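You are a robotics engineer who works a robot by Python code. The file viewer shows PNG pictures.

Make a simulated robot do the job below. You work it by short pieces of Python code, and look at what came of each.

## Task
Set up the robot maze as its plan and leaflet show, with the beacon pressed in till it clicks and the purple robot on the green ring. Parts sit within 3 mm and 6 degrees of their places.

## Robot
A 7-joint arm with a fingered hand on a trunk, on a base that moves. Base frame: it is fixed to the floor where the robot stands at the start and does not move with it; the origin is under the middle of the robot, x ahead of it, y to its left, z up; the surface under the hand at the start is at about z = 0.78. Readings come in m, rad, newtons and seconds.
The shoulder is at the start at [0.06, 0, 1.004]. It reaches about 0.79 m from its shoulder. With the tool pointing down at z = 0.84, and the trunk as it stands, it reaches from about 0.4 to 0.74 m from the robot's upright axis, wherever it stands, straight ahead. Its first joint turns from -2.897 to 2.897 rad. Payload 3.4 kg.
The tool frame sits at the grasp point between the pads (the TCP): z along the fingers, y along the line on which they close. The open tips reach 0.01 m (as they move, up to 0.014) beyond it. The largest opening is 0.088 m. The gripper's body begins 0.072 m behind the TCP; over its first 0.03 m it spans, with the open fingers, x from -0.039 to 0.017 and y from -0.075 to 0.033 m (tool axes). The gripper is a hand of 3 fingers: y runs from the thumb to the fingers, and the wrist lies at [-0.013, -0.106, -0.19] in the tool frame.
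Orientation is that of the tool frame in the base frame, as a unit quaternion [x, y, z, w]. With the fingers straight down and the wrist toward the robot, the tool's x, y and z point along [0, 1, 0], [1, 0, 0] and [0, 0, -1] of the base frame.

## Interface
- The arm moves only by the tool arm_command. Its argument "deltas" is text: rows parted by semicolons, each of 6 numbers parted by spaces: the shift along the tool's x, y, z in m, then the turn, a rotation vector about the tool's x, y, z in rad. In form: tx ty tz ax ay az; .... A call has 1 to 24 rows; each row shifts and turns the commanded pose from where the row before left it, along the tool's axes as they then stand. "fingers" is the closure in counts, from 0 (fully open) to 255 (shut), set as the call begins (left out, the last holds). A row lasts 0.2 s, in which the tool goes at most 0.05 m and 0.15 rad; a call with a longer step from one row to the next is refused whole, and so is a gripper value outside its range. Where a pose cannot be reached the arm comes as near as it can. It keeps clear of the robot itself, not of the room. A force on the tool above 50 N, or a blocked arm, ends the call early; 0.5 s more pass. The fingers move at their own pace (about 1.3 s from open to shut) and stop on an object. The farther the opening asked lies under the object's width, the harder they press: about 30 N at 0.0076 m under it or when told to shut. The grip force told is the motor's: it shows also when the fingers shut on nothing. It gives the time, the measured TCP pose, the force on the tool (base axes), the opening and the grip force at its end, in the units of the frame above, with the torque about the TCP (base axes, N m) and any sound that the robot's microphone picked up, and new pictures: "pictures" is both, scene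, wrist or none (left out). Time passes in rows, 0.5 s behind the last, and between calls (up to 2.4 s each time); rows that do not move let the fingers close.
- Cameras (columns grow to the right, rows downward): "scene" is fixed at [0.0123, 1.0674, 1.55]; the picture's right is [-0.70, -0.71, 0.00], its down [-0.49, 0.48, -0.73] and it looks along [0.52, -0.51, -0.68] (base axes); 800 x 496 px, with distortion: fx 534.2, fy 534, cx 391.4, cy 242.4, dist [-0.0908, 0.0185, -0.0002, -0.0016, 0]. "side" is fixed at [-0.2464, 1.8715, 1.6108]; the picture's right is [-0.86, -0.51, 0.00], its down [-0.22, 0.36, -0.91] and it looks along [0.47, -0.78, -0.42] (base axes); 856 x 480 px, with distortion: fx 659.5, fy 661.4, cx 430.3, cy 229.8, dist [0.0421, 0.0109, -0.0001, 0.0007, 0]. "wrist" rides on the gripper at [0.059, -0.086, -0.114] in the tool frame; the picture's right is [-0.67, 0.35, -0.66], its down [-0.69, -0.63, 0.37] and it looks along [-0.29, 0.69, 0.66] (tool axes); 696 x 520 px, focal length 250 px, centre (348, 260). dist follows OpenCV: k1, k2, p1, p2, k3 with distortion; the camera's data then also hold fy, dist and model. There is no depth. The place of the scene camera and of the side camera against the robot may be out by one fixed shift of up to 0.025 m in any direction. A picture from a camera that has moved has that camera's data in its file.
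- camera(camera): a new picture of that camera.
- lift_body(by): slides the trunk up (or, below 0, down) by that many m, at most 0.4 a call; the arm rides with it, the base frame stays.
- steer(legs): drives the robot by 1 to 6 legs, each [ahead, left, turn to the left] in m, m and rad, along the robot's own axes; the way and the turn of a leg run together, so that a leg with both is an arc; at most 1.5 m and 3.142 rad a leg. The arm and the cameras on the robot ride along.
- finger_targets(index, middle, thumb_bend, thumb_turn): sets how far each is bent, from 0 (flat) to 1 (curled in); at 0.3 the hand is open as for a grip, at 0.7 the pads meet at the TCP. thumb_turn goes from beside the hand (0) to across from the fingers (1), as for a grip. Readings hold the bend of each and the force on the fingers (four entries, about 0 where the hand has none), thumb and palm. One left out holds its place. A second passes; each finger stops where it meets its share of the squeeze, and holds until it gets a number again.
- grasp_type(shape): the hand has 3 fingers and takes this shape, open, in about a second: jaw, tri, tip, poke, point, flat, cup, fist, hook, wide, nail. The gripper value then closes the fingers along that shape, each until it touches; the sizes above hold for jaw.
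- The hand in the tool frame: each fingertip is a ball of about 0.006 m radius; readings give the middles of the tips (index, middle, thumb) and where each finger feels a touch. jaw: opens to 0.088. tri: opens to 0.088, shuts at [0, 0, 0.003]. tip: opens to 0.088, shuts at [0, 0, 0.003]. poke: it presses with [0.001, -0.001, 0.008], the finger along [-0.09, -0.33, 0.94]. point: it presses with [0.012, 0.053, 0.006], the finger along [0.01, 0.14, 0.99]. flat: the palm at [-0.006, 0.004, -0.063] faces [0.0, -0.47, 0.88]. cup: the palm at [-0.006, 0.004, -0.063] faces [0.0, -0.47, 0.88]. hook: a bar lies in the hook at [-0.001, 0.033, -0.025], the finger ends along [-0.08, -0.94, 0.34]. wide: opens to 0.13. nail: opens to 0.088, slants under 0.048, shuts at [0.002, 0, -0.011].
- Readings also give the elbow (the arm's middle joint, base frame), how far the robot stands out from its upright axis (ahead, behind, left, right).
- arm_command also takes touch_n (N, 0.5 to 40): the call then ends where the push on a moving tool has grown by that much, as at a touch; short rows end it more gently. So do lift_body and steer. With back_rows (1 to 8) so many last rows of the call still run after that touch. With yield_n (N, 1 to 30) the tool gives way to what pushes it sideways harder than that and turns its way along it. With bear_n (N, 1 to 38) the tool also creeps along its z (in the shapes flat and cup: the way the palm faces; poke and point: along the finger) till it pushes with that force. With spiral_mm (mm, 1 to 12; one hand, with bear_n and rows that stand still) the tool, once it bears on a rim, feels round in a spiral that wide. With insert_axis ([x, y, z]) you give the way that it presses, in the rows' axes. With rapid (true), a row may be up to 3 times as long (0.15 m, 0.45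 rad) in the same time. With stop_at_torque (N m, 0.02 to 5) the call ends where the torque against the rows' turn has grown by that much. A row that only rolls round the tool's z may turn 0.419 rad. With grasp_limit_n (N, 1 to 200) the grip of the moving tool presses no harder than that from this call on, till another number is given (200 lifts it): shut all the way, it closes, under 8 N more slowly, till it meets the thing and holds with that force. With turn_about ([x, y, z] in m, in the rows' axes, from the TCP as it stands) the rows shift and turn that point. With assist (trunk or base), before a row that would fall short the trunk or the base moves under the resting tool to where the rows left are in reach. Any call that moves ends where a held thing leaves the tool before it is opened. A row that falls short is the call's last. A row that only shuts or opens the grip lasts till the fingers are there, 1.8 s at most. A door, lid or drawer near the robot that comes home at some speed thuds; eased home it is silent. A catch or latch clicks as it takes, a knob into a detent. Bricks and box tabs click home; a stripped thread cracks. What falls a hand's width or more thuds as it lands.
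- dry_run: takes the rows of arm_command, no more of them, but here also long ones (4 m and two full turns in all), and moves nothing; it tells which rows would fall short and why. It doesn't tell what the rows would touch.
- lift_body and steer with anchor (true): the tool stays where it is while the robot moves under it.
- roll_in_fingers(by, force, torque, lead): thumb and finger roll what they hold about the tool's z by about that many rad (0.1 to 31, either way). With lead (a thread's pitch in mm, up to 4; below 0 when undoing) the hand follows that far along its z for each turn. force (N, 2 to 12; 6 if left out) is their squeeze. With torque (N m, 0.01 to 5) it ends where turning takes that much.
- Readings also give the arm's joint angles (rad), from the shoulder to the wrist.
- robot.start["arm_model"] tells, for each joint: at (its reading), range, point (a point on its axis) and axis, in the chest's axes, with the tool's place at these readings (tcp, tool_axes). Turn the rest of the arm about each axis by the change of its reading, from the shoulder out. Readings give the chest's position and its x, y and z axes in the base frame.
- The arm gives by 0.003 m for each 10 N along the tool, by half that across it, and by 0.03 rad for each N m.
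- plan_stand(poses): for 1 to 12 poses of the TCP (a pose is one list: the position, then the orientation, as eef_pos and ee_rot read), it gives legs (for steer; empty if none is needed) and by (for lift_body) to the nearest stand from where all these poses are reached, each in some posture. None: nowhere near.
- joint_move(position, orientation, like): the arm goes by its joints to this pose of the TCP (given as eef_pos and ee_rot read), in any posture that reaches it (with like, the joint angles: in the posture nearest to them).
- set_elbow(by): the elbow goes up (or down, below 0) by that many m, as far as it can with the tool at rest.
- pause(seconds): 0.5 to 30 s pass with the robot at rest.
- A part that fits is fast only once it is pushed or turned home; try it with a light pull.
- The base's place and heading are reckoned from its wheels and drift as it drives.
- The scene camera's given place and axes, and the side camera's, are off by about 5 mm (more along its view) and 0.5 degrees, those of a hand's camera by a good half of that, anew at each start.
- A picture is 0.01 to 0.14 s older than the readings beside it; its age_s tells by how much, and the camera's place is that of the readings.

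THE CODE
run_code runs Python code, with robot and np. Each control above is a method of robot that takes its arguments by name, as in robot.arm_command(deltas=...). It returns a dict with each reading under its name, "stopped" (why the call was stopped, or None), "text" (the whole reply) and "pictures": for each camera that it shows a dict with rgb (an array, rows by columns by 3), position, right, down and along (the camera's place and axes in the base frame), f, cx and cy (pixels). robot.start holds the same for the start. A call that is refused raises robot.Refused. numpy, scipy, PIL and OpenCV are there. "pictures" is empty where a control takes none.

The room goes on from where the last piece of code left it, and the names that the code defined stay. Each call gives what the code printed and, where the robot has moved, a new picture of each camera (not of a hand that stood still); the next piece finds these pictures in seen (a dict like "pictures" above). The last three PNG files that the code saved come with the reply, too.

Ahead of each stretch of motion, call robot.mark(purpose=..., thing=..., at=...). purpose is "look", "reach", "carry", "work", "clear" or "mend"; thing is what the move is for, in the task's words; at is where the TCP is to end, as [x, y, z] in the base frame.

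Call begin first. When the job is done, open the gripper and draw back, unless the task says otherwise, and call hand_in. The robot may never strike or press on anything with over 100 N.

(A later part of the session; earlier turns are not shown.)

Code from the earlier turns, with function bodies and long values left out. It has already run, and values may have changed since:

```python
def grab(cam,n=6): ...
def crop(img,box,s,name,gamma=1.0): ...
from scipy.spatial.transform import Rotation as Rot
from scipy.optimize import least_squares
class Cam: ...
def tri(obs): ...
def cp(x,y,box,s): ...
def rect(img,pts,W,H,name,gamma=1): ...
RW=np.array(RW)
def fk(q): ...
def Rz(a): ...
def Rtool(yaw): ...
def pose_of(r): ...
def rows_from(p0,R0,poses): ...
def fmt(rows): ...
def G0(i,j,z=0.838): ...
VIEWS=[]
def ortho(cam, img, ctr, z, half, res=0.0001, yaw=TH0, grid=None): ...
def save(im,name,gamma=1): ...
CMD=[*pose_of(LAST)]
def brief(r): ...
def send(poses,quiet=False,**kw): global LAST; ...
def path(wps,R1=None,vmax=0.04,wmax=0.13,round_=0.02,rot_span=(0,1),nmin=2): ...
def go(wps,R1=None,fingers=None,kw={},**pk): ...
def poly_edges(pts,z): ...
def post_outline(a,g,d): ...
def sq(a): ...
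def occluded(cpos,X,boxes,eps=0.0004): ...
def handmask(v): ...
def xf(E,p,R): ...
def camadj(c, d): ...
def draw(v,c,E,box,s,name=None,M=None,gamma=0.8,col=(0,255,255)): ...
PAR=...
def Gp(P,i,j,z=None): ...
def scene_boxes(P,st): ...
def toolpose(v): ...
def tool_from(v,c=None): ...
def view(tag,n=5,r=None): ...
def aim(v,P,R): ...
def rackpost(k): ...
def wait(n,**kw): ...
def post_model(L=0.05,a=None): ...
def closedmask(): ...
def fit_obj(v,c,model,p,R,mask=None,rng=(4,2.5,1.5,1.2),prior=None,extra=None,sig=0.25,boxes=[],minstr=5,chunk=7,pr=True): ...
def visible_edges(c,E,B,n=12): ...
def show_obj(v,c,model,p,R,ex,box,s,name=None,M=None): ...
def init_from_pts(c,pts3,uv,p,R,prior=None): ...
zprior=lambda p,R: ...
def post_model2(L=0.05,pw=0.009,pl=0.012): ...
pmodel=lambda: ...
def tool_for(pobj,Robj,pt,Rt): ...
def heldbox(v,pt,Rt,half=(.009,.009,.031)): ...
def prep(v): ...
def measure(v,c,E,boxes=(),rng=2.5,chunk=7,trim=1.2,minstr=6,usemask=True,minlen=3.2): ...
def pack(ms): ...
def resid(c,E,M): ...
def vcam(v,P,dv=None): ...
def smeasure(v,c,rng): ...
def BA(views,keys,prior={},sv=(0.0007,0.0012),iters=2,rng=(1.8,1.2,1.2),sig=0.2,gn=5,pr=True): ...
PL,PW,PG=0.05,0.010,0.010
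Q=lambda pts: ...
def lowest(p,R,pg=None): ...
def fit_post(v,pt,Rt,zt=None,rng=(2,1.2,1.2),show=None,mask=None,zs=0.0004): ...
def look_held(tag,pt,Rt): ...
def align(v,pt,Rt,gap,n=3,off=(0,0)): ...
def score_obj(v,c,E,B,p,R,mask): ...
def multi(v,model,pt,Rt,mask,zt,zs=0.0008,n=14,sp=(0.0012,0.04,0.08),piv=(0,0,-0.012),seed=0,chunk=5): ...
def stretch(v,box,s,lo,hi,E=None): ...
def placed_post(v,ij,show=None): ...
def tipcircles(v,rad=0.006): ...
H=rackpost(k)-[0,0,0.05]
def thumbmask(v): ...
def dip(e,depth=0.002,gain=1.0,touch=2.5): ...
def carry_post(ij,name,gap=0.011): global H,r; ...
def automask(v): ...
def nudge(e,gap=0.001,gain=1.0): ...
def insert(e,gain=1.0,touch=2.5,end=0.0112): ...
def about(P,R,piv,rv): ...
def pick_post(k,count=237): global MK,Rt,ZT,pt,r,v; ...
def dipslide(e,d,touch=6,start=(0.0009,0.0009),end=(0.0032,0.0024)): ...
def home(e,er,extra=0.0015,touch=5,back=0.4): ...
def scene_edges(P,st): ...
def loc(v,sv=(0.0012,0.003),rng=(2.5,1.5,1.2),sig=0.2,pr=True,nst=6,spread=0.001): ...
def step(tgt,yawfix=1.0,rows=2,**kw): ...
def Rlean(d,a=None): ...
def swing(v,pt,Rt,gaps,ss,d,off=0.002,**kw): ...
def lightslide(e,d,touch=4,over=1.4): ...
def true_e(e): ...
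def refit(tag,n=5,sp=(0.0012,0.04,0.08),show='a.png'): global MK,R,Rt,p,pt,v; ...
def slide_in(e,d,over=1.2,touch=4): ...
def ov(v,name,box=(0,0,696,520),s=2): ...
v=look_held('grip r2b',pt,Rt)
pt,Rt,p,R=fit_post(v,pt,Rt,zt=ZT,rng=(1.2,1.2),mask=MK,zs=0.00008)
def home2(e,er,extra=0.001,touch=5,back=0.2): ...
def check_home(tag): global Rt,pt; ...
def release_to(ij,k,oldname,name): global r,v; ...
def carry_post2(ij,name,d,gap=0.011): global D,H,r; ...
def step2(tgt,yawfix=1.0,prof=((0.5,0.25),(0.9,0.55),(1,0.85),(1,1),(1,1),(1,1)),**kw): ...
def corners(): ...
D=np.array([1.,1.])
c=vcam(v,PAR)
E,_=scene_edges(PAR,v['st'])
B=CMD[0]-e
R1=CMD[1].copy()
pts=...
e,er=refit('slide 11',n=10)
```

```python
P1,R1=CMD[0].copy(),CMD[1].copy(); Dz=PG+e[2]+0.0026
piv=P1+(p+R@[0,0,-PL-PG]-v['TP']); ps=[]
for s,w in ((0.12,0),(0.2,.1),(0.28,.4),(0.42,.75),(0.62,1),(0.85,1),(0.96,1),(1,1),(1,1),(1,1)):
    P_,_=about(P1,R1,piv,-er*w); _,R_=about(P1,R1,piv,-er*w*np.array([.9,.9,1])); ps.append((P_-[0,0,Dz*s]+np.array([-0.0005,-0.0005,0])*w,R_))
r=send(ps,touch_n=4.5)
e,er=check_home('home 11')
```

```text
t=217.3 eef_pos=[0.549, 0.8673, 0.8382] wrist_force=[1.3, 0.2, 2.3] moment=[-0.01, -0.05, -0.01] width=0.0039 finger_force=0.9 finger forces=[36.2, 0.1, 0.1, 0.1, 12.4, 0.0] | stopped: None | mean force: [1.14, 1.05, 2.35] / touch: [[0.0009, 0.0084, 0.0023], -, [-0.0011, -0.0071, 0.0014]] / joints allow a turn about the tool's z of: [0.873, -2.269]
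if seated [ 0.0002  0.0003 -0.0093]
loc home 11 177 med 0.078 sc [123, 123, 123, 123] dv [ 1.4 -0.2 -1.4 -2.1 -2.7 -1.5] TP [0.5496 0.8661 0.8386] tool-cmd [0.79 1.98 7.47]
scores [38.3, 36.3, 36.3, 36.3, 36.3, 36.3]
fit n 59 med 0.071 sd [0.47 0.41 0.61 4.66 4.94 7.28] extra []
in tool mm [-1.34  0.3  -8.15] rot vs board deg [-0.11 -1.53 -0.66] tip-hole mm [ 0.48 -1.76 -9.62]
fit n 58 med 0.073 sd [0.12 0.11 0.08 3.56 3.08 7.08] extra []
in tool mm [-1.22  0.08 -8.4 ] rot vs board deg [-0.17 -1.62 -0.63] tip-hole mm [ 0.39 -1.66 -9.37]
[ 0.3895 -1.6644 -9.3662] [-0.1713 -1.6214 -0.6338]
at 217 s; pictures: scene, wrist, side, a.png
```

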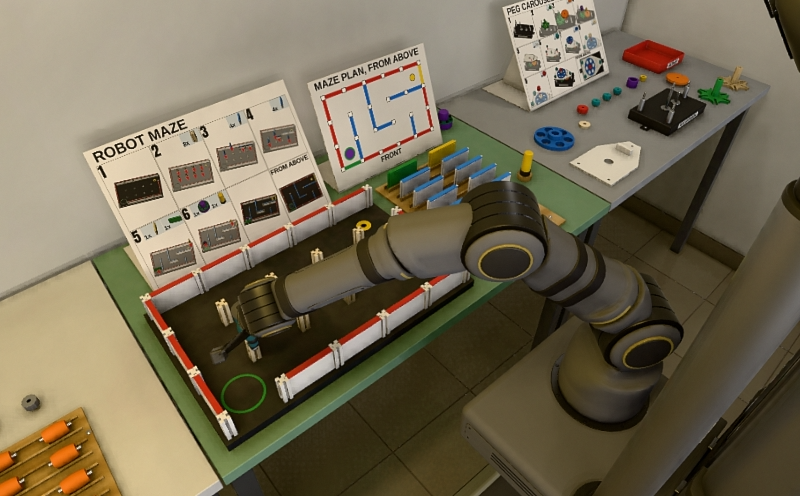

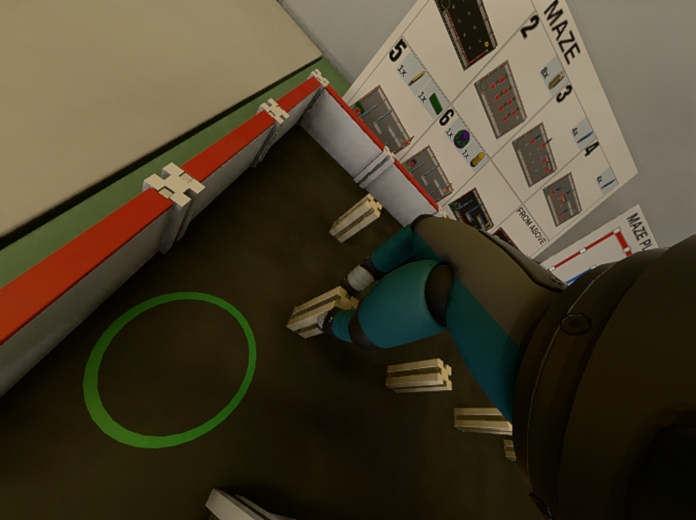

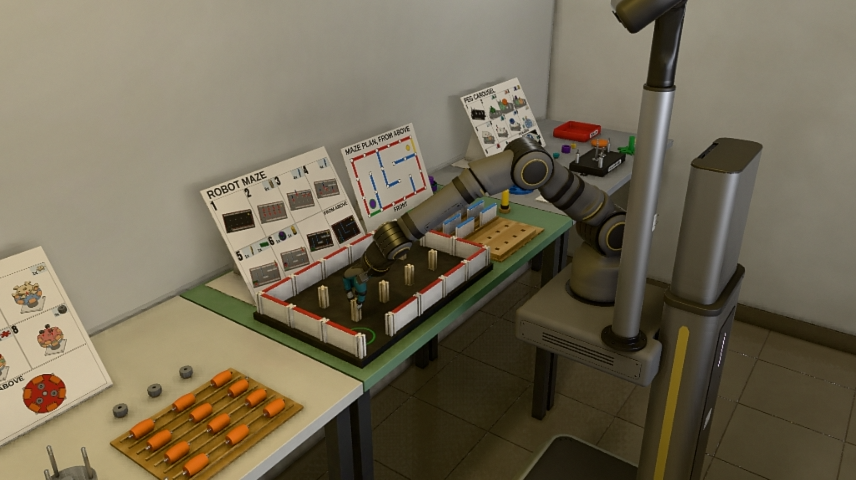

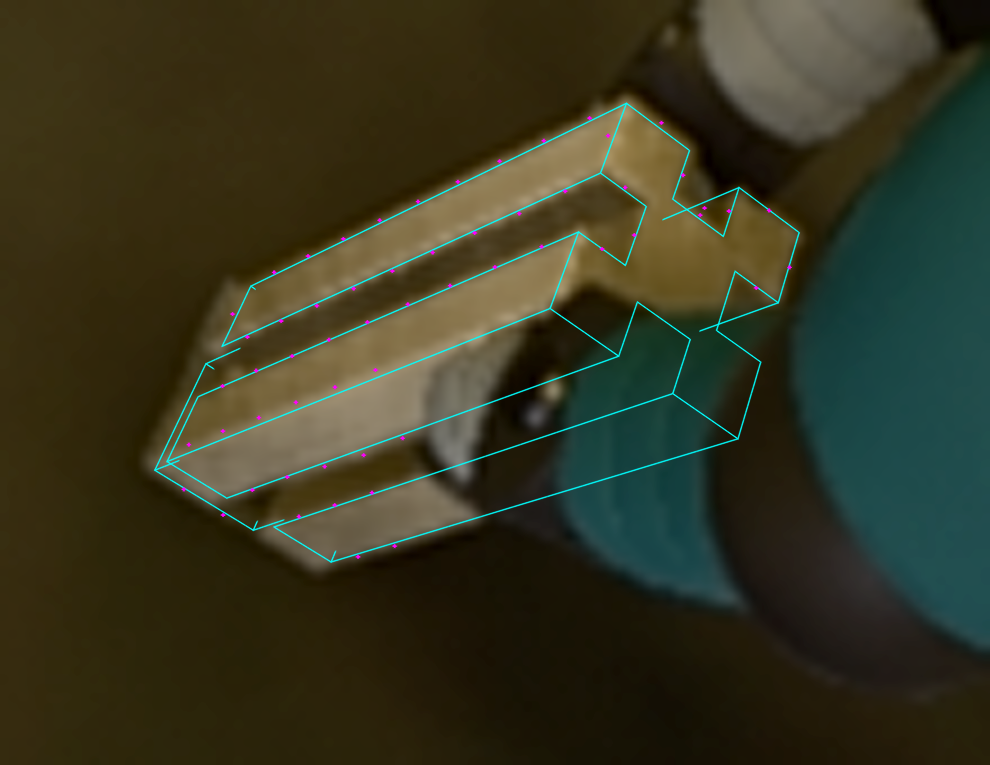

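```python
for i,x in enumerate(VIEWS): print(i,x['tag'],np.round(x.get('TP',x['P']),3),end=' | ')
x=[x for x in VIEWS if x['tag']=='at r2'][-1]
crop(x['img'],(215,115,295,185),13,'a.png',0.7)
crop(x['img'],(295,185,375,255),13,'b.png',0.7)
x=[x for x in VIEWS if x['tag']=='at r3'][-1]
crop(x['img'],(150,45,320,215),6,'c.png',0.7)
```

```text
0 stand1 [0.534 0.422 1.031] | 1 hover r0 [0.483 0.376 0.901] | 2 at r0 [0.482 0.379 0.837] | 3 grip r0 [0.483 0.379 0.837] | 4 hover 42 [0.623 0.561 0.873] | 5 near 42 [0.625 0.564 0.849] | 6 in 42 [0.626 0.564 0.846] | 7 mend 42 [0.623 0.569 0.849] | 8 mend 42b [0.623 0.567 0.848] | 9 mend 42c [0.623 0.567 0.846] | 10 mend 42d [0.621 0.568 0.847] | 11 mend 42e [0.623 0.567 0.849] | 12 mend 42f [0.623 0.567 0.848] | 13 mend 42g [0.622 0.567 0.846] | 14 mend 42h [0.622 0.569 0.844] | 15 mend 42i [0.622 0.567 0.837] | 16 clear 42 [0.578 0.498 0.914] | 17 tip open [0.578 0.498 0.914] | 18 above r4 [0.43  0.38  0.859] | 19 at r4 [0.432 0.379 0.837] | 20 grip r4 [0.431 0.38  0.837] | 21 hover 41 [0.524 0.567 0.856] | 22 near 41 [0.526 0.572 0.852] | 23 mouth 41 [0.526 0.571 0.85 ] | 24 dip 41 [0.526 0.571 0.846] | 25 dip 41b [0.526 0.57  0.844] | 26 home 41 [0.526 0.571 0.836] | 27 above r5 [0.426 0.333 0.86 ] | 28 at r5 [0.425 0.33  0.836] | 29 grip r5 [0.425 0.331 0.837] | 30 hover 32 [0.635 0.662 0.857] | 31 mouth 32 [0.637 0.657 0.848] | 32 mouth 32b [0.639 0.658 0.847] | 33 in 32 [0.64  0.659 0.846] | 34 lean 32 [0.637 0.659 0.848] | 35 lean 32b [0.637 0.656 0.847] | 36 slide 32 [0.635 0.657 0.845] | 37 slide 32b [0.638 0.657 0.843] | 38 home 32 [0.639 0.659 0.835] | 39 above r1 [0.48  0.326 0.861] | 40 at r1 [0.483 0.327 0.836] | 41 grip r1 [0.482 0.327 0.836] | 42 hover 31 [0.535 0.669 0.857] | 43 lean 31 [0.537 0.67  0.847] | 44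 slide 31 [0.537 0.672 0.846] | 45 slide 31b [0.541 0.673 0.846] | 46 lean 31b [0.54  0.672 0.847] | 47 slide 31c [0.541 0.672 0.843] | 48 home 31 [0.535 0.668 0.836] | 49 above r6 [0.423 0.281 0.862] | 50 at r6 [0.422 0.282 0.838] | 51 grip r6 [0.423 0.282 0.837] | 52 hover 22 [0.644 0.76  0.86 ] | 53 lean 22 [0.644 0.763 0.848] | 54 slide 22 [0.65  0.763 0.846] | 55 slide 22b [0.652 0.767 0.845] | 56 lean 22b [0.646 0.761 0.849] | 57 edge 22 [0.647 0.761 0.848] | 58 edge 22b [0.648 0.76  0.848] | 59 edge 22c [0.646 0.759 0.848] | 60 lean 22c [0.648 0.765 0.848] | 61 slide 22 [0.653 0.769 0.845] | 62 unload 22 [0.652 0.771 0.846] | 63 dip 22 [0.649 0.766 0.846] | 64 relean 22 [0.651 0.767 0.849] | 65 dip 22b [0.652 0.767 0.844] | 66 slide 22b [0.654 0.768 0.84 ] | 67 home 22 [0.642 0.759 0.834] | 68 above r2 [0.478 0.279 0.862] | 69 at r2 [0.477 0.278 0.837] | 70 grip r2 [0.477 0.274 0.837] | 71 reopen r2 [0.477 0.278 0.837] | 72 grip r2b [0.477 0.277 0.837] | 73 hover 12 [0.64  0.851 0.861] | 74 lean 12 [0.643 0.852 0.849] | 75 dip 12 [0.641 0.85  0.846] | 76 unload 12 [0.638 0.85  0.847] | 77 slide 12 [0.636 0.848 0.843] | 78 home 12 [0.653 0.86  0.838] | 79 above r7 [0.419 0.23  0.859] | 80 at r7 [0.419 0.232 0.839] | 81 grip r7 [0.419 0.231 0.839] | 82 hover 21 [0.553 0.774 0.856] | 83 dip 21 [0.554 0.779 0.848] | 84 dip 21b [0.554 0.781 0.847] | 85 slide 21 [0.557 0.784 0.843] | 86 slide 21b [0.558 0.782 0.843] | 87 home 21 [0.544 0.767 0.839] | 88 home 21b [0.544 0.767 0.838] | 89 above r3 [0.475 0.225 0.859] | 90 at r3 [0.473 0.228 0.837] | 91 grip r3 [0.473 0.228 0.838] | 92 hover 11 [0.56  0.873 0.857] | 93 lean 11 [0.56  0.875 0.848] | 94 lean 11b [0.56  0.875 0.848] | 95 slide 11 [0.562 0.877 0.844] | 96 home 11 [0.55  0.866 0.839] |
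at 217 s; pictures: a.png, b.png, c.png
```

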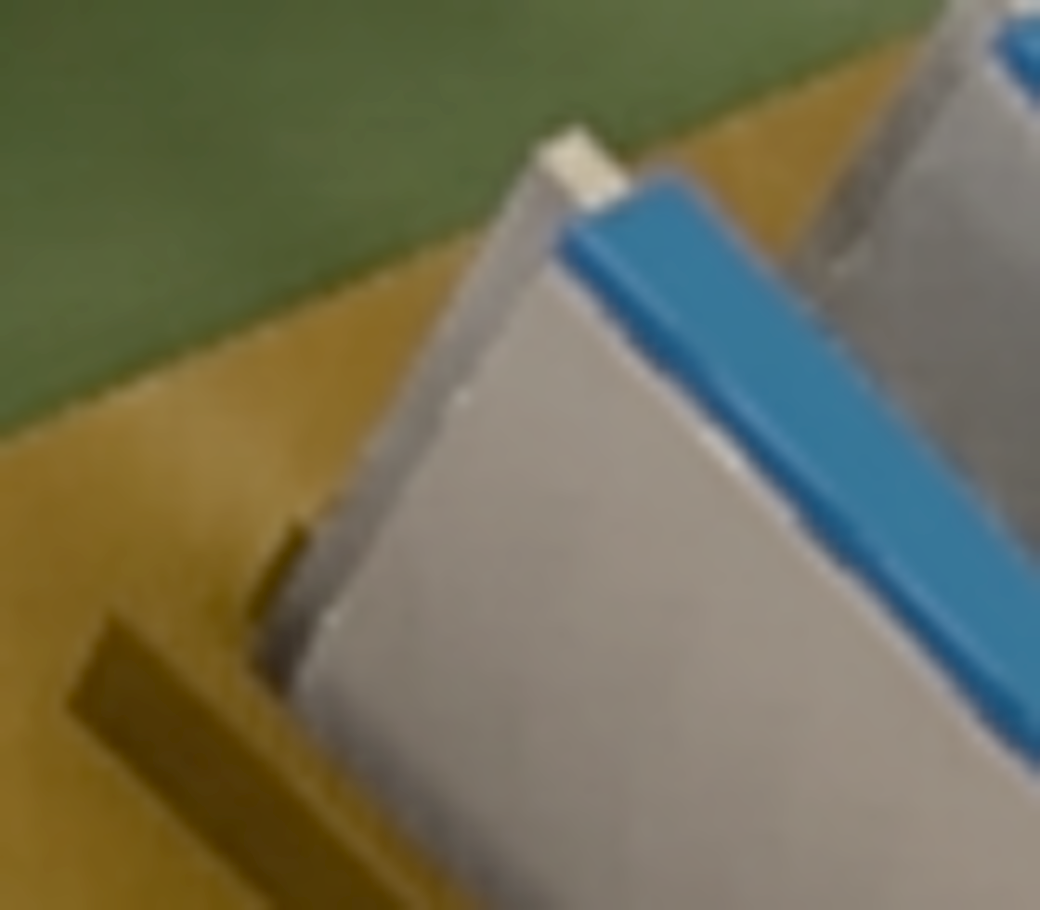

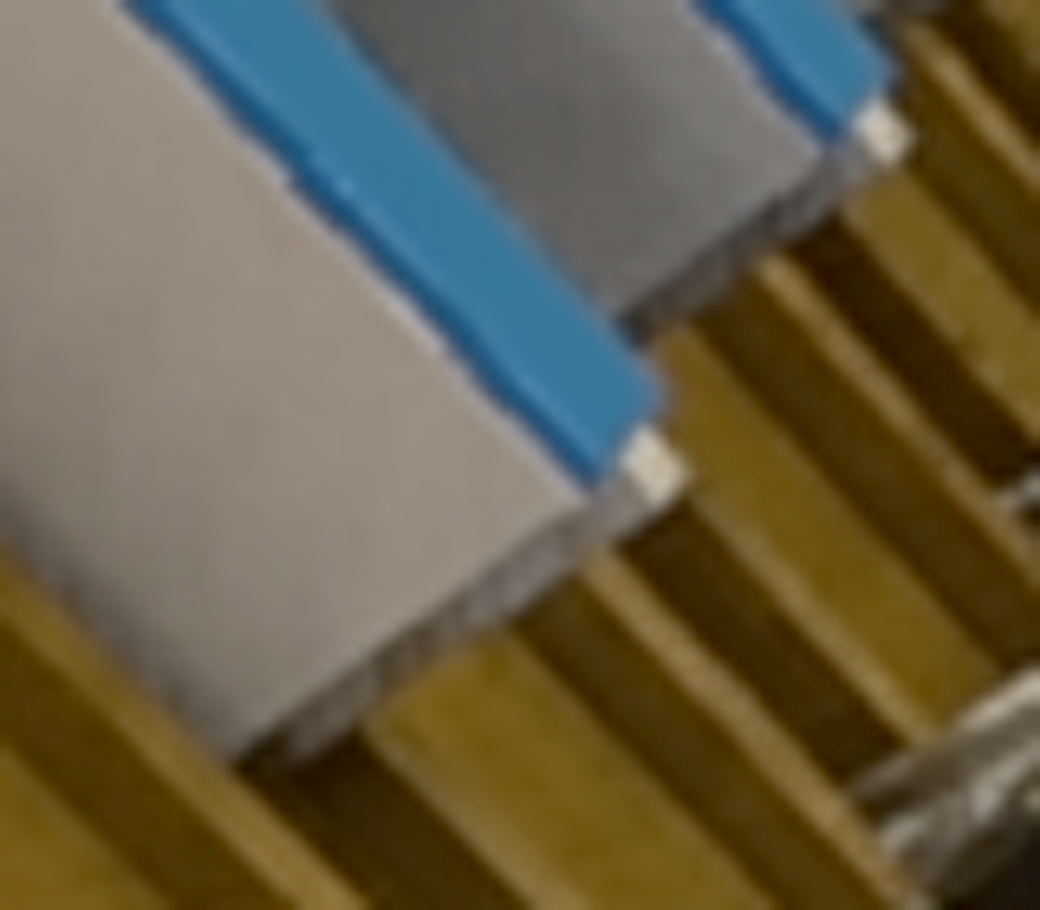

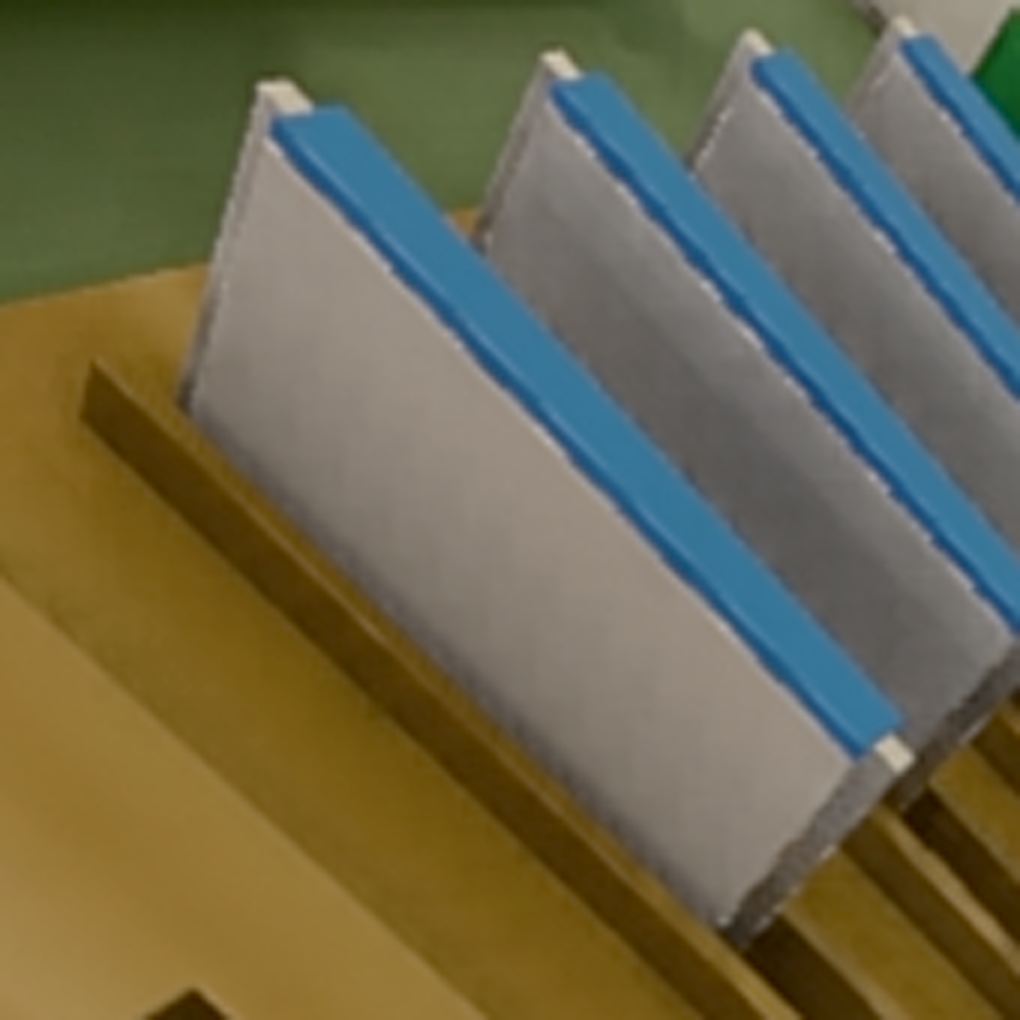

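```python
def wall_model(LB=0.0826,LT=0.091,T=0.010,TW=0.004,HW=0.05,cap=0.0024,bottom=True,Hv=None):
    # local: x across, y along, z up, origin at the middle of the top
    Hv=Hv or HW
    E=list(poly_edges([(T/2,-LB/2),(T/2,LB/2),(-T/2,LB/2),(-T/2,-LB/2)],0))
    for sx in(-1,1):
        if cap: E.append([[sx*T/2,-LB/2,-cap],[sx*T/2,LB/2,-cap]])
        if bottom: E.append([[sx*T/2,-LB/2,-HW],[sx*T/2,LB/2,-HW]])
    for sy in(-1,1):
        E.append([[-TW/2,sy*LT/2,0],[TW/2,sy*LT/2,0]])
        if bottom: E.append([[-TW/2,sy*LT/2,-HW],[TW/2,sy*LT/2,-HW]])
        for sx in(-1,1):
            E.append([[sx*TW/2,sy*LB/2,0],[sx*TW/2,sy*LT/2,0]])
            E.append([[sx*TW/2,sy*LT/2,0],[sx*TW/2,sy*LT/2,-Hv]])
            E.append([[sx*T/2,sy*LB/2,0],[sx*T/2,sy*LB/2,-Hv]])
            if bottom:
                E.append([[sx*TW/2,sy*LB/2,-HW],[sx*TW/2,sy*LT/2,-HW]]); E.append([[sx*TW/2,sy*LB/2,-HW],[sx*T/2,sy*LB/2,-HW]])
    B=[(np.array([0,0,-HW/2]),(T/2,LB/2,HW/2)),(np.array([0,0,-HW/2]),(TW/2,LT/2,HW/2))]
    return np.array(E,float),B
def fit_multi(views,model,p,R,extra=[],rng=(4,2.5,1.5,1.2),prior=None,boxes=[],sig=0.25,chunk=6,minstr=5,pr=True,exs=0.003):
    ex=np.array(extra,float); ex0=ex.copy(); cs_=[vcam(v,PAR) for v in views]
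    for g in rng:
        E,B=model(*ex)
        Ms=[pack(measure(v,c,xf(E,p,R),[(p+R@b,R,h) for b,h in B]+list(boxes),rng=g,minstr=minstr,chunk=chunk)) for v,c in zip(views,cs_)]
        def un(x): return p+x[:3],Rot.from_rotvec(x[3:6]).as_matrix()@R,ex+x[6:]
        def f(x):
            p2,R2,e2=un(x); EE=xf(model(*e2)[0] if len(e2) else E,p2,R2)
            e=np.concatenate([resid(c,EE,M) for c,M in zip(cs_,Ms) if M is not None])/(sig*max(1,g/1.5))
            return np.r_[np.sign(e)*np.sqrt(np.log1p(e*e)),prior(p2,R2) if prior else [],x[:3]/0.01,x[3:6]/0.3,(e2-ex0)/exs]
        sol=least_squares(f,np.zeros(6+len(ex)),x_scale=1e-3); p,R,ex=un(sol.x)
    sd=np.sqrt(np.diag(np.linalg.pinv(sol.jac.T@sol.jac))); EE=xf(model(*ex)[0],p,R)
    e=np.concatenate([resid(c,EE,M) for c,M in zip(cs_,Ms) if M is not None])
    if pr: print('n',len(e),'med %.3f'%np.median(abs(e)),'p',np.round(p*1e3,1),'rot',np.round(np.degrees(Rot.from_matrix(R@Rz(PAR['bth']).T).as_rotvec()),2),'ex',np.round(ex*1e3,2),'sd',np.round(sd*1e3,2))
    return p,R,ex,Ms
print(RW)
vs=[VIEWS[i] for i in (1,2,18,27,28,39,40,49,50,68,69,89,90)]
mod=lambda LB,LT,T,TW,cap: wall_model(LB,LT,T,TW,0.05,cap,bottom=False,Hv=0.035)
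pw,Rw,ex,Ms=fit_multi(vs,mod,np.array([0.549,0.347,0.836]),Rz(PAR['bth']),[0.0826,0.091,0.010,0.004,0.0024],rng=(7,5,3,2,1.5,1.2,1.2))
show_obj(VIEWS[69],vcam(VIEWS[69],PAR),mod,pw,Rw,ex,(215,115,375,255),7,'a.png',Ms[10])
show_obj(VIEWS[2],vcam(VIEWS[2],PAR),mod,pw,Rw,ex,(270,160,470,330),5,'b.png',Ms[1])
```

```text
[[0.5488 0.3469 0.8371]
 [0.5935 0.3438 0.8369]
 [0.6385 0.3401 0.8362]
 [0.6854 0.3335 0.8338]
 [0.538  0.2213 0.8385]
 [0.5848 0.2137 0.8359]
 [0.6288 0.2106 0.8361]
 [0.6736 0.2062 0.8351]
 [0.7329 0.3258 0.8307]
 [0.7201 0.1999 0.8335]]
n 859 med 0.131 p [552.4 341.2 833. ] rot [ -0.79 -12.96   0.13] ex [86.81 86.84 10.45  0.63 -0.  ] sd [0.09 0.04 0.07 1.77 7.13 2.38 0.08 0.11 0.06 0.6  0.03]
at 217 s; pictures: a.png, b.png
```

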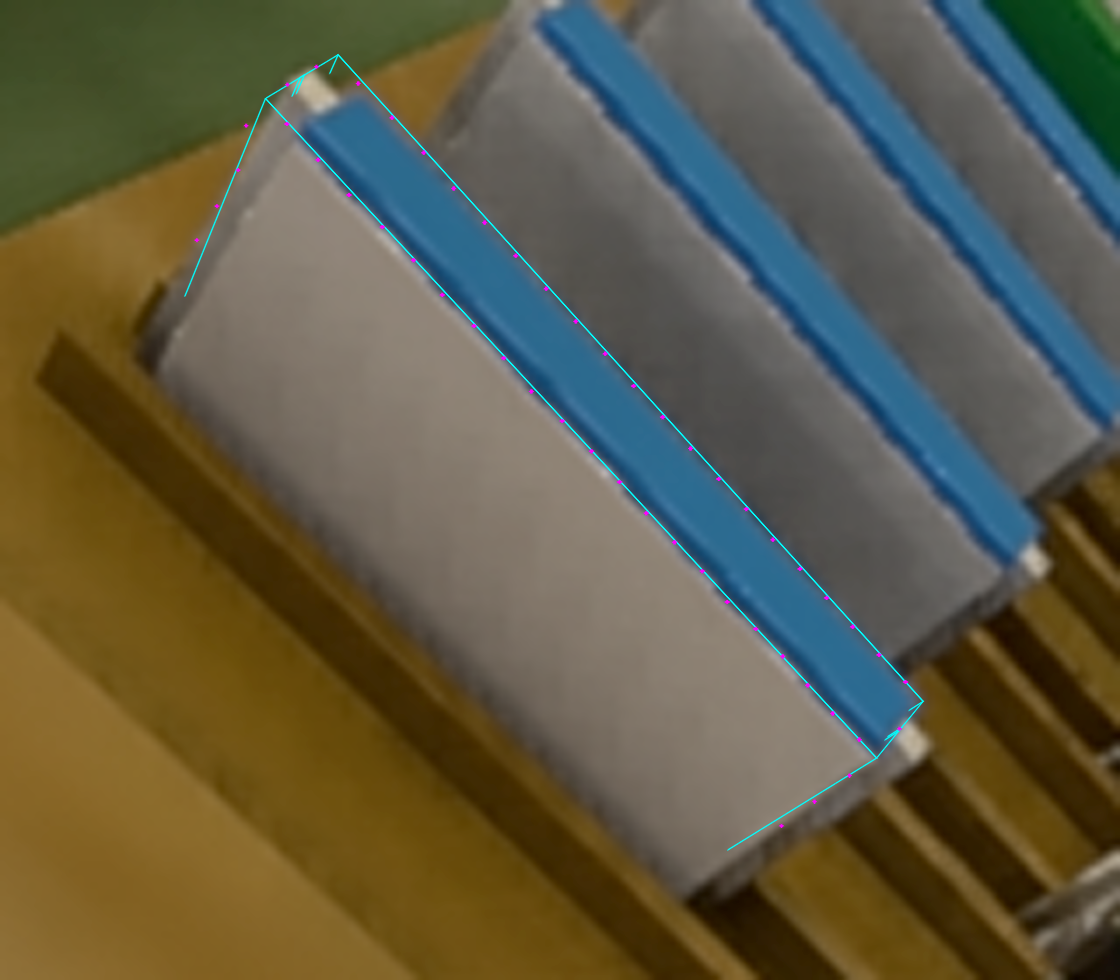

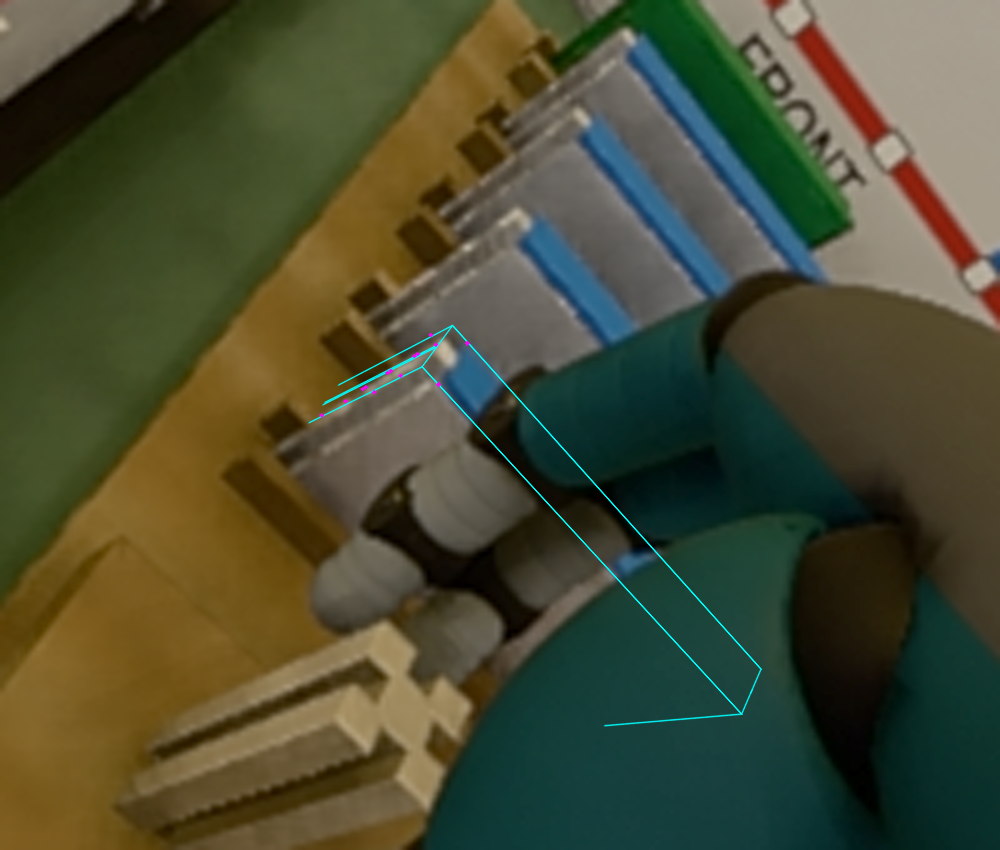

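```python
def px(c_,o,s): return (np.array(c_)+.5)/s-.5+o
C=lambda i:vcam(VIEWS[i],PAR)
A_,ra=tri([(C(69),px((315,90),(215,115),7)),(C(90),px((283,97),(150,45),6)),(C(2),px((447,355),(270,160),5))])
B_,rb=tri([(C(69),px((912,742),(215,115),7)),(C(90),px((893,755),(150,45),6))])
print(A_,ra,B_,rb,np.linalg.norm(A_-B_))
p0=(A_+B_)/2; p0[2]=A_[2]
pw,Rw,ex,Ms=fit_multi(vs,lambda:wall_model(0.0826,0.091,0.010,0.004,0.05,0,bottom=False,Hv=0.035),p0,Rz(PAR['bth']),rng=(2,1.5,1.2),prior=lambda p,R:Rot.from_matrix(R@Rz(PAR['bth']).T).as_rotvec()/0.003)
pw,Rw,ex,Ms=fit_multi(vs,mod,pw,Rw,[0.0826,0.091,0.010,0.004,0.0024],rng=(1.2,1.0,1.0),prior=lambda p,R:Rot.from_matrix(R@Rz(PAR['bth']).T).as_rotvec()/0.003,exs=0.001)
show_obj(VIEWS[69],vcam(VIEWS[69],PAR),mod,pw,Rw,ex,(215,115,375,255),7,'a.png',Ms[10])
show_obj(VIEWS[2],vcam(VIEWS[2],PAR),mod,pw,Rw,ex,(310,200,390,270),12,'b.png',Ms[1])
```

```text
[0.5554 0.3824 0.8334] [array([0.4, 0.3]), array([-0.4, -0.4]), array([-0.1, -0. ])] [0.5499 0.2956 0.8319] [array([-0.,  0.]), array([ 0., -0.])] 0.087025780299559
n 611 med 0.179 p [552.6 339.2 833.9] rot [-0.   -0.35 -0.05] ex [] sd [0.09 0.03 0.07 1.33 2.23 1.7 ]
n 791 med 0.146 p [552.6 339.3 833.9] rot [ 0.11 -0.19  0.04] ex [82.8  91.13 10.11  1.16  2.4 ] sd [0.08 0.04 0.06 1.21 2.67 1.51 0.07 0.06 0.06 0.16 0.03]
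at 217 s; pictures: a.png, b.png
```

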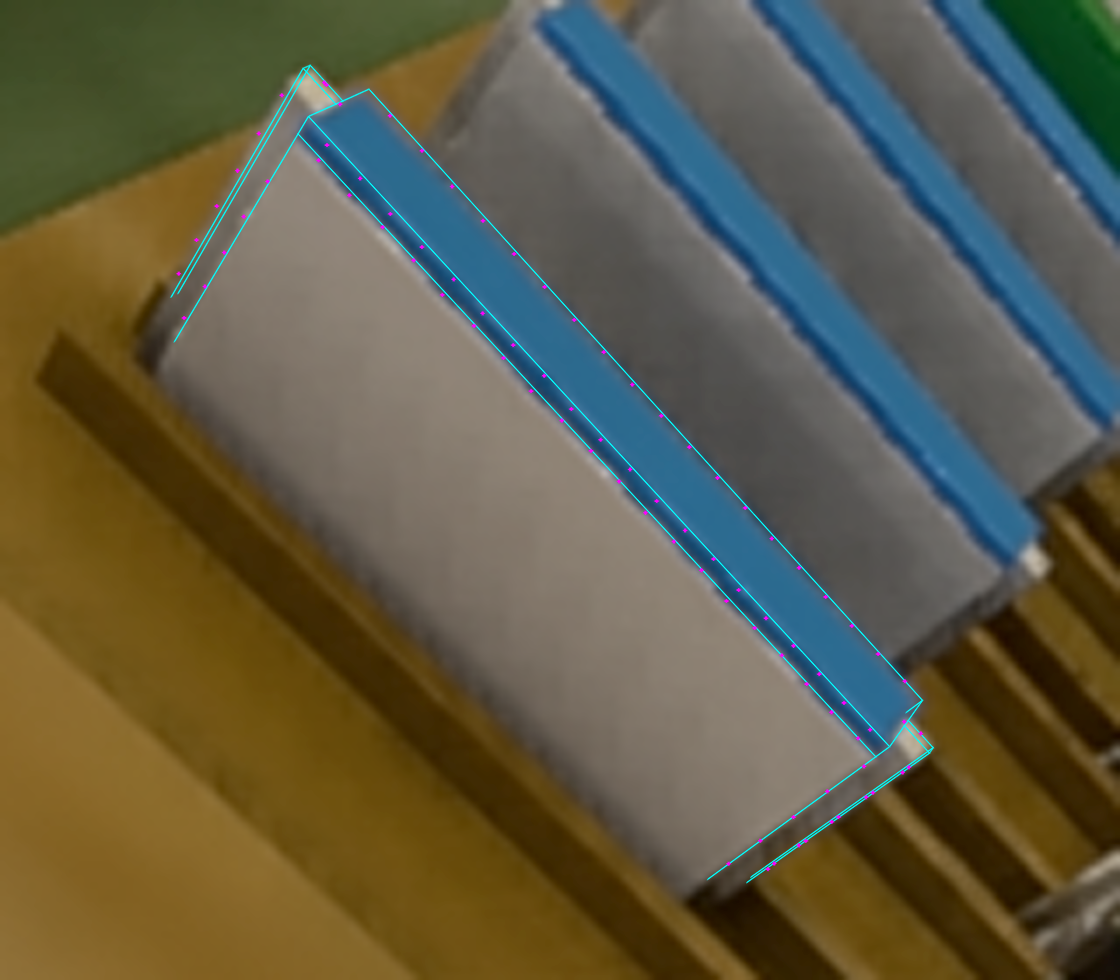

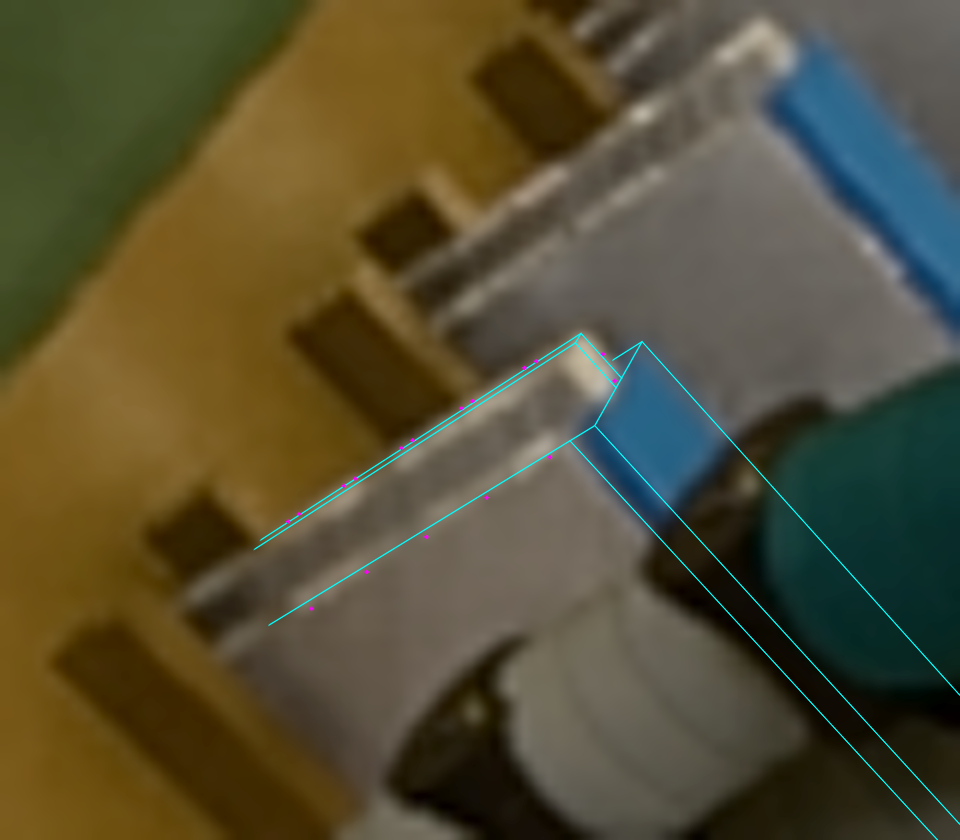

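```python
def wall_model(LB=0.0828,LT=0.091,T=0.010,TW=0.004,HW=0.05,cap=0.0024,bottom=True,Hv=None,tz=0.001):
    Hv=Hv or HW
    E=list(poly_edges([(T/2,-LB/2),(T/2,LB/2),(-T/2,LB/2),(-T/2,-LB/2)],0))
    for sx in(-1,1):
        if cap: E.append([[sx*T/2,-LB/2,-cap],[sx*T/2,LB/2,-cap]])
        if bottom: E.append([[sx*T/2,-LB/2,-HW],[sx*T/2,LB/2,-HW]])
    for sy in(-1,1):
        E.append([[-TW/2,sy*LT/2,-tz],[TW/2,sy*LT/2,-tz]])
        if bottom: E.append([[-TW/2,sy*LT/2,-HW],[TW/2,sy*LT/2,-HW]])
        for sx in(-1,1):
            E.append([[sx*TW/2,sy*LB/2,-tz],[sx*TW/2,sy*LT/2,-tz]])
            E.append([[sx*TW/2,sy*LT/2,-tz],[sx*TW/2,sy*LT/2,-Hv]])
            E.append([[sx*T/2,sy*LB/2,0],[sx*T/2,sy*LB/2,-Hv]])
            if bottom:
                E.append([[sx*TW/2,sy*LB/2,-HW],[sx*TW/2,sy*LT/2,-HW]]); E.append([[sx*TW/2,sy*LB/2,-HW],[sx*T/2,sy*LB/2,-HW]])
    B=[(np.array([0,0,-HW/2]),(T/2,LB/2,HW/2)),(np.array([0,0,-(HW+tz)/2]),(TW/2,LT/2,(HW-tz)/2))]
    return np.array(E,float),B
mod=lambda LB,LT,T,TW,cap,tz: wall_model(LB,LT,T,TW,0.05,cap,bottom=False,Hv=0.035,tz=tz)
up=lambda p,R:Rot.from_matrix(R@Rz(PAR['bth']).T).as_rotvec()/0.003
for tz0 in (0.0005,0.001,0.002):
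    pw2,Rw2,ex,Ms=fit_multi(vs,mod,pw,Rw,[0.0828,0.091,0.010,0.004,0.0024,tz0],rng=(0.9,0.8,0.8),prior=up,exs=0.001,chunk=4)
show_obj(VIEWS[69],vcam(VIEWS[69],PAR),mod,pw2,Rw2,ex,(245,120,280,155),28,'a.png',Ms[10])
show_obj(VIEWS[2],vcam(VIEWS[2],PAR),mod,pw2,Rw2,ex,(340,215,375,250),28,'b.png',Ms[1])
show_obj(VIEWS[69],vcam(VIEWS[69],PAR),mod,pw2,Rw2,ex,(320,200,355,235),28,'c.png',Ms[10]);
```

```text
n 1102 med 0.111 p [552.3 339.4 834.1] rot [ 0.16 -0.06  0.12] ex [82.67 90.39 10.12  3.97  2.39  0.89] sd [0.08 0.03 0.06 1.17 2.66 1.49 0.06 0.06 0.05 0.13 0.03 0.06]
n 1103 med 0.112 p [552.3 339.4 834.1] rot [ 0.16 -0.06  0.11] ex [82.67 90.39 10.12  3.97  2.39  0.9 ] sd [0.08 0.03 0.06 1.17 2.66 1.49 0.06 0.06 0.05 0.13 0.03 0.06]
n 1103 med 0.112 p [552.3 339.4 834.1] rot [ 0.16 -0.07  0.11] ex [82.67 90.39 10.12  3.96  2.39  0.9 ] sd [0.08 0.03 0.06 1.17 2.65 1.49 0.06 0.06 0.05 0.13 0.03 0.06]
at 217 s; pictures: a.png, b.png, c.png
```

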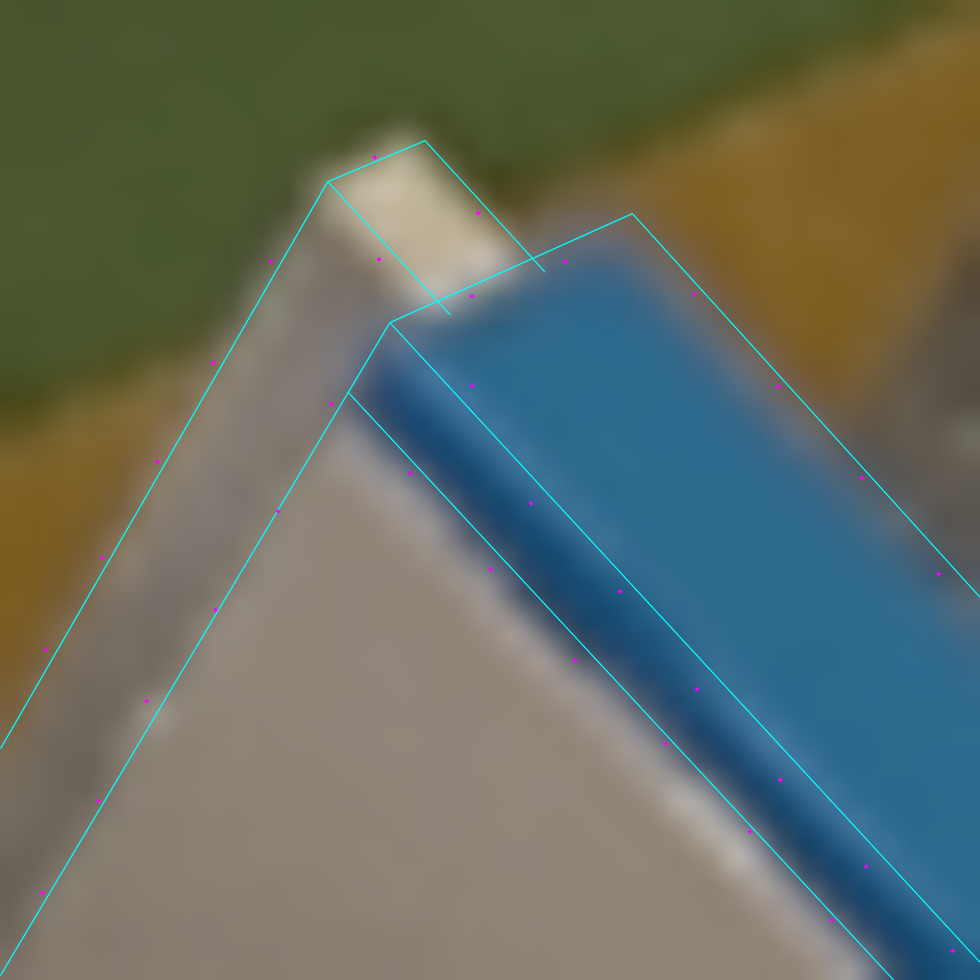

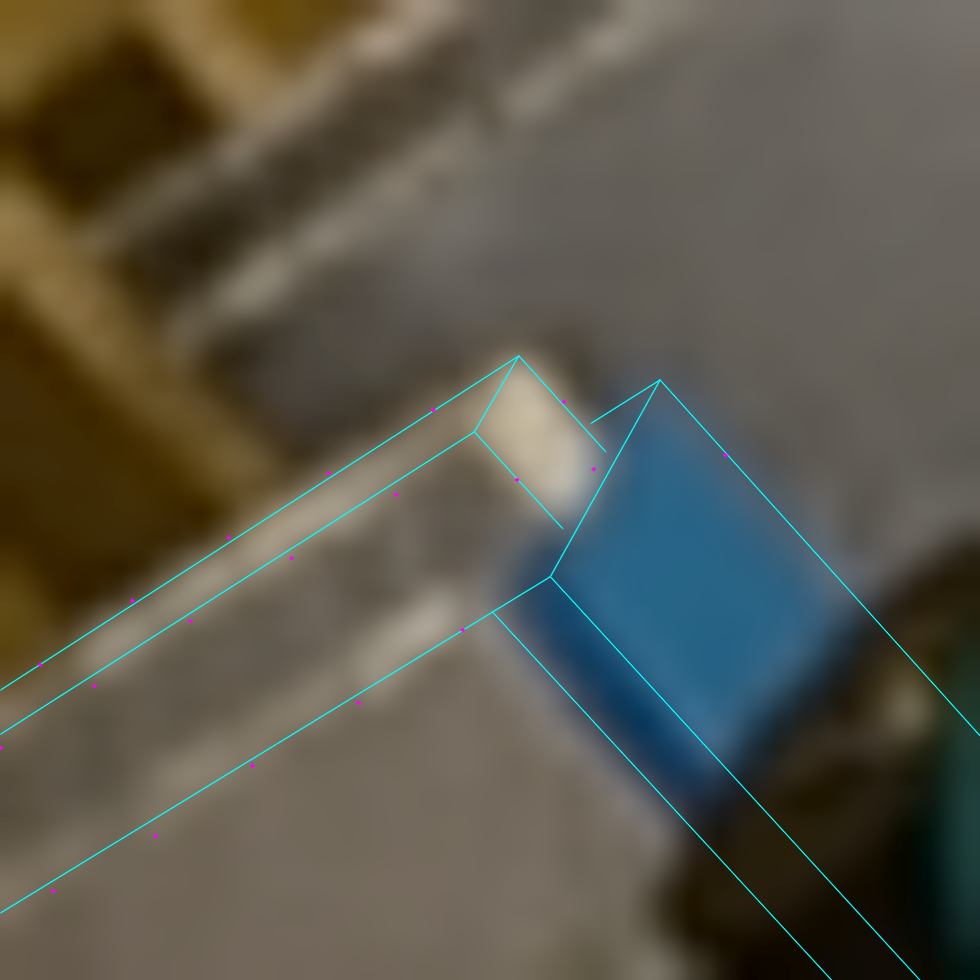

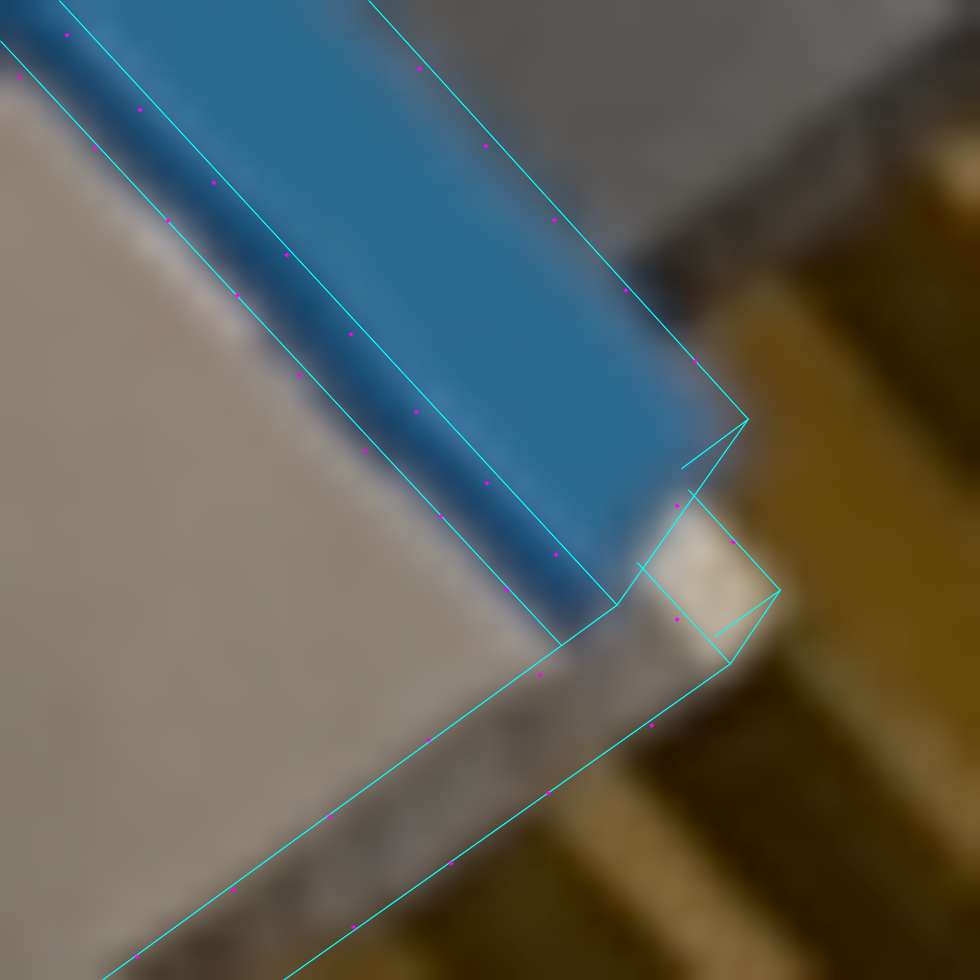

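```python
print({k:round(x,5) for k,x in PAR.items() if k[0]!='r'})
WD=dict(LB=0.0827,LT=0.0904,T=0.0101,TW=0.004,cap=0.0024,tz=0.0009)
WR=wall_model(**WD,bottom=False,Hv=0.035); WG=wall_model(**{**WD,'cap':0},bottom=False,Hv=0.035)
Rb=Rz(PAR['bth']); W0p=pw2.copy()
RW2=np.array([W0p+Rb@[0.045*j,-0.126*i,0] for i in (0,1) for j in range(4)]+[W0p+Rb@[0.18,-0.126*i,0] for i in (0,1)])
x=VIEWS[89]; c=vcam(x,PAR)
E=np.concatenate([xf(WR[0],q,Rb) for q in RW2]); B=[(q+Rb@b,Rb,h) for q in RW2 for b,h in WR[1]]
draw(x,c,visible_edges(c,E,B),(140,50,450,290),4,'a.png')
x=VIEWS[79]; c=vcam(x,PAR); draw(x,c,visible_edges(c,E,B),(200,50,450,290),4,'b.png');
```

```text
{'bx': np.float64(0.52603), 'by': np.float64(0.56721), 'bth': np.float64(-0.08201), 'zb': np.float64(0.79639), 'zt': np.float64(0.84626), 'pitch': 0.1, 'a': 0.016, 'g': 0.0046, 'd': 0.004, 'so': np.float64(0.01697), 'si': np.float64(0.01068), 'wt': np.float64(0.00986), 'zw': np.float64(0.84604), 'zr': np.float64(0.84617), 'm0': np.float64(0.0016), 'm1': np.float64(-0.0013), 'm2': np.float64(0.00138), 'm3': np.float64(-0.00183), 'm4': np.float64(-0.00194), 'm5': np.float64(0.00049), 'df': 0.0, 'mcx': -0.5, 'mcy': -0.5, 'mk1': 0.0, 'meb': np.float64(0.42295), 'cap': np.float64(0.00241)}
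at 217 s; pictures: a.png, b.png
```

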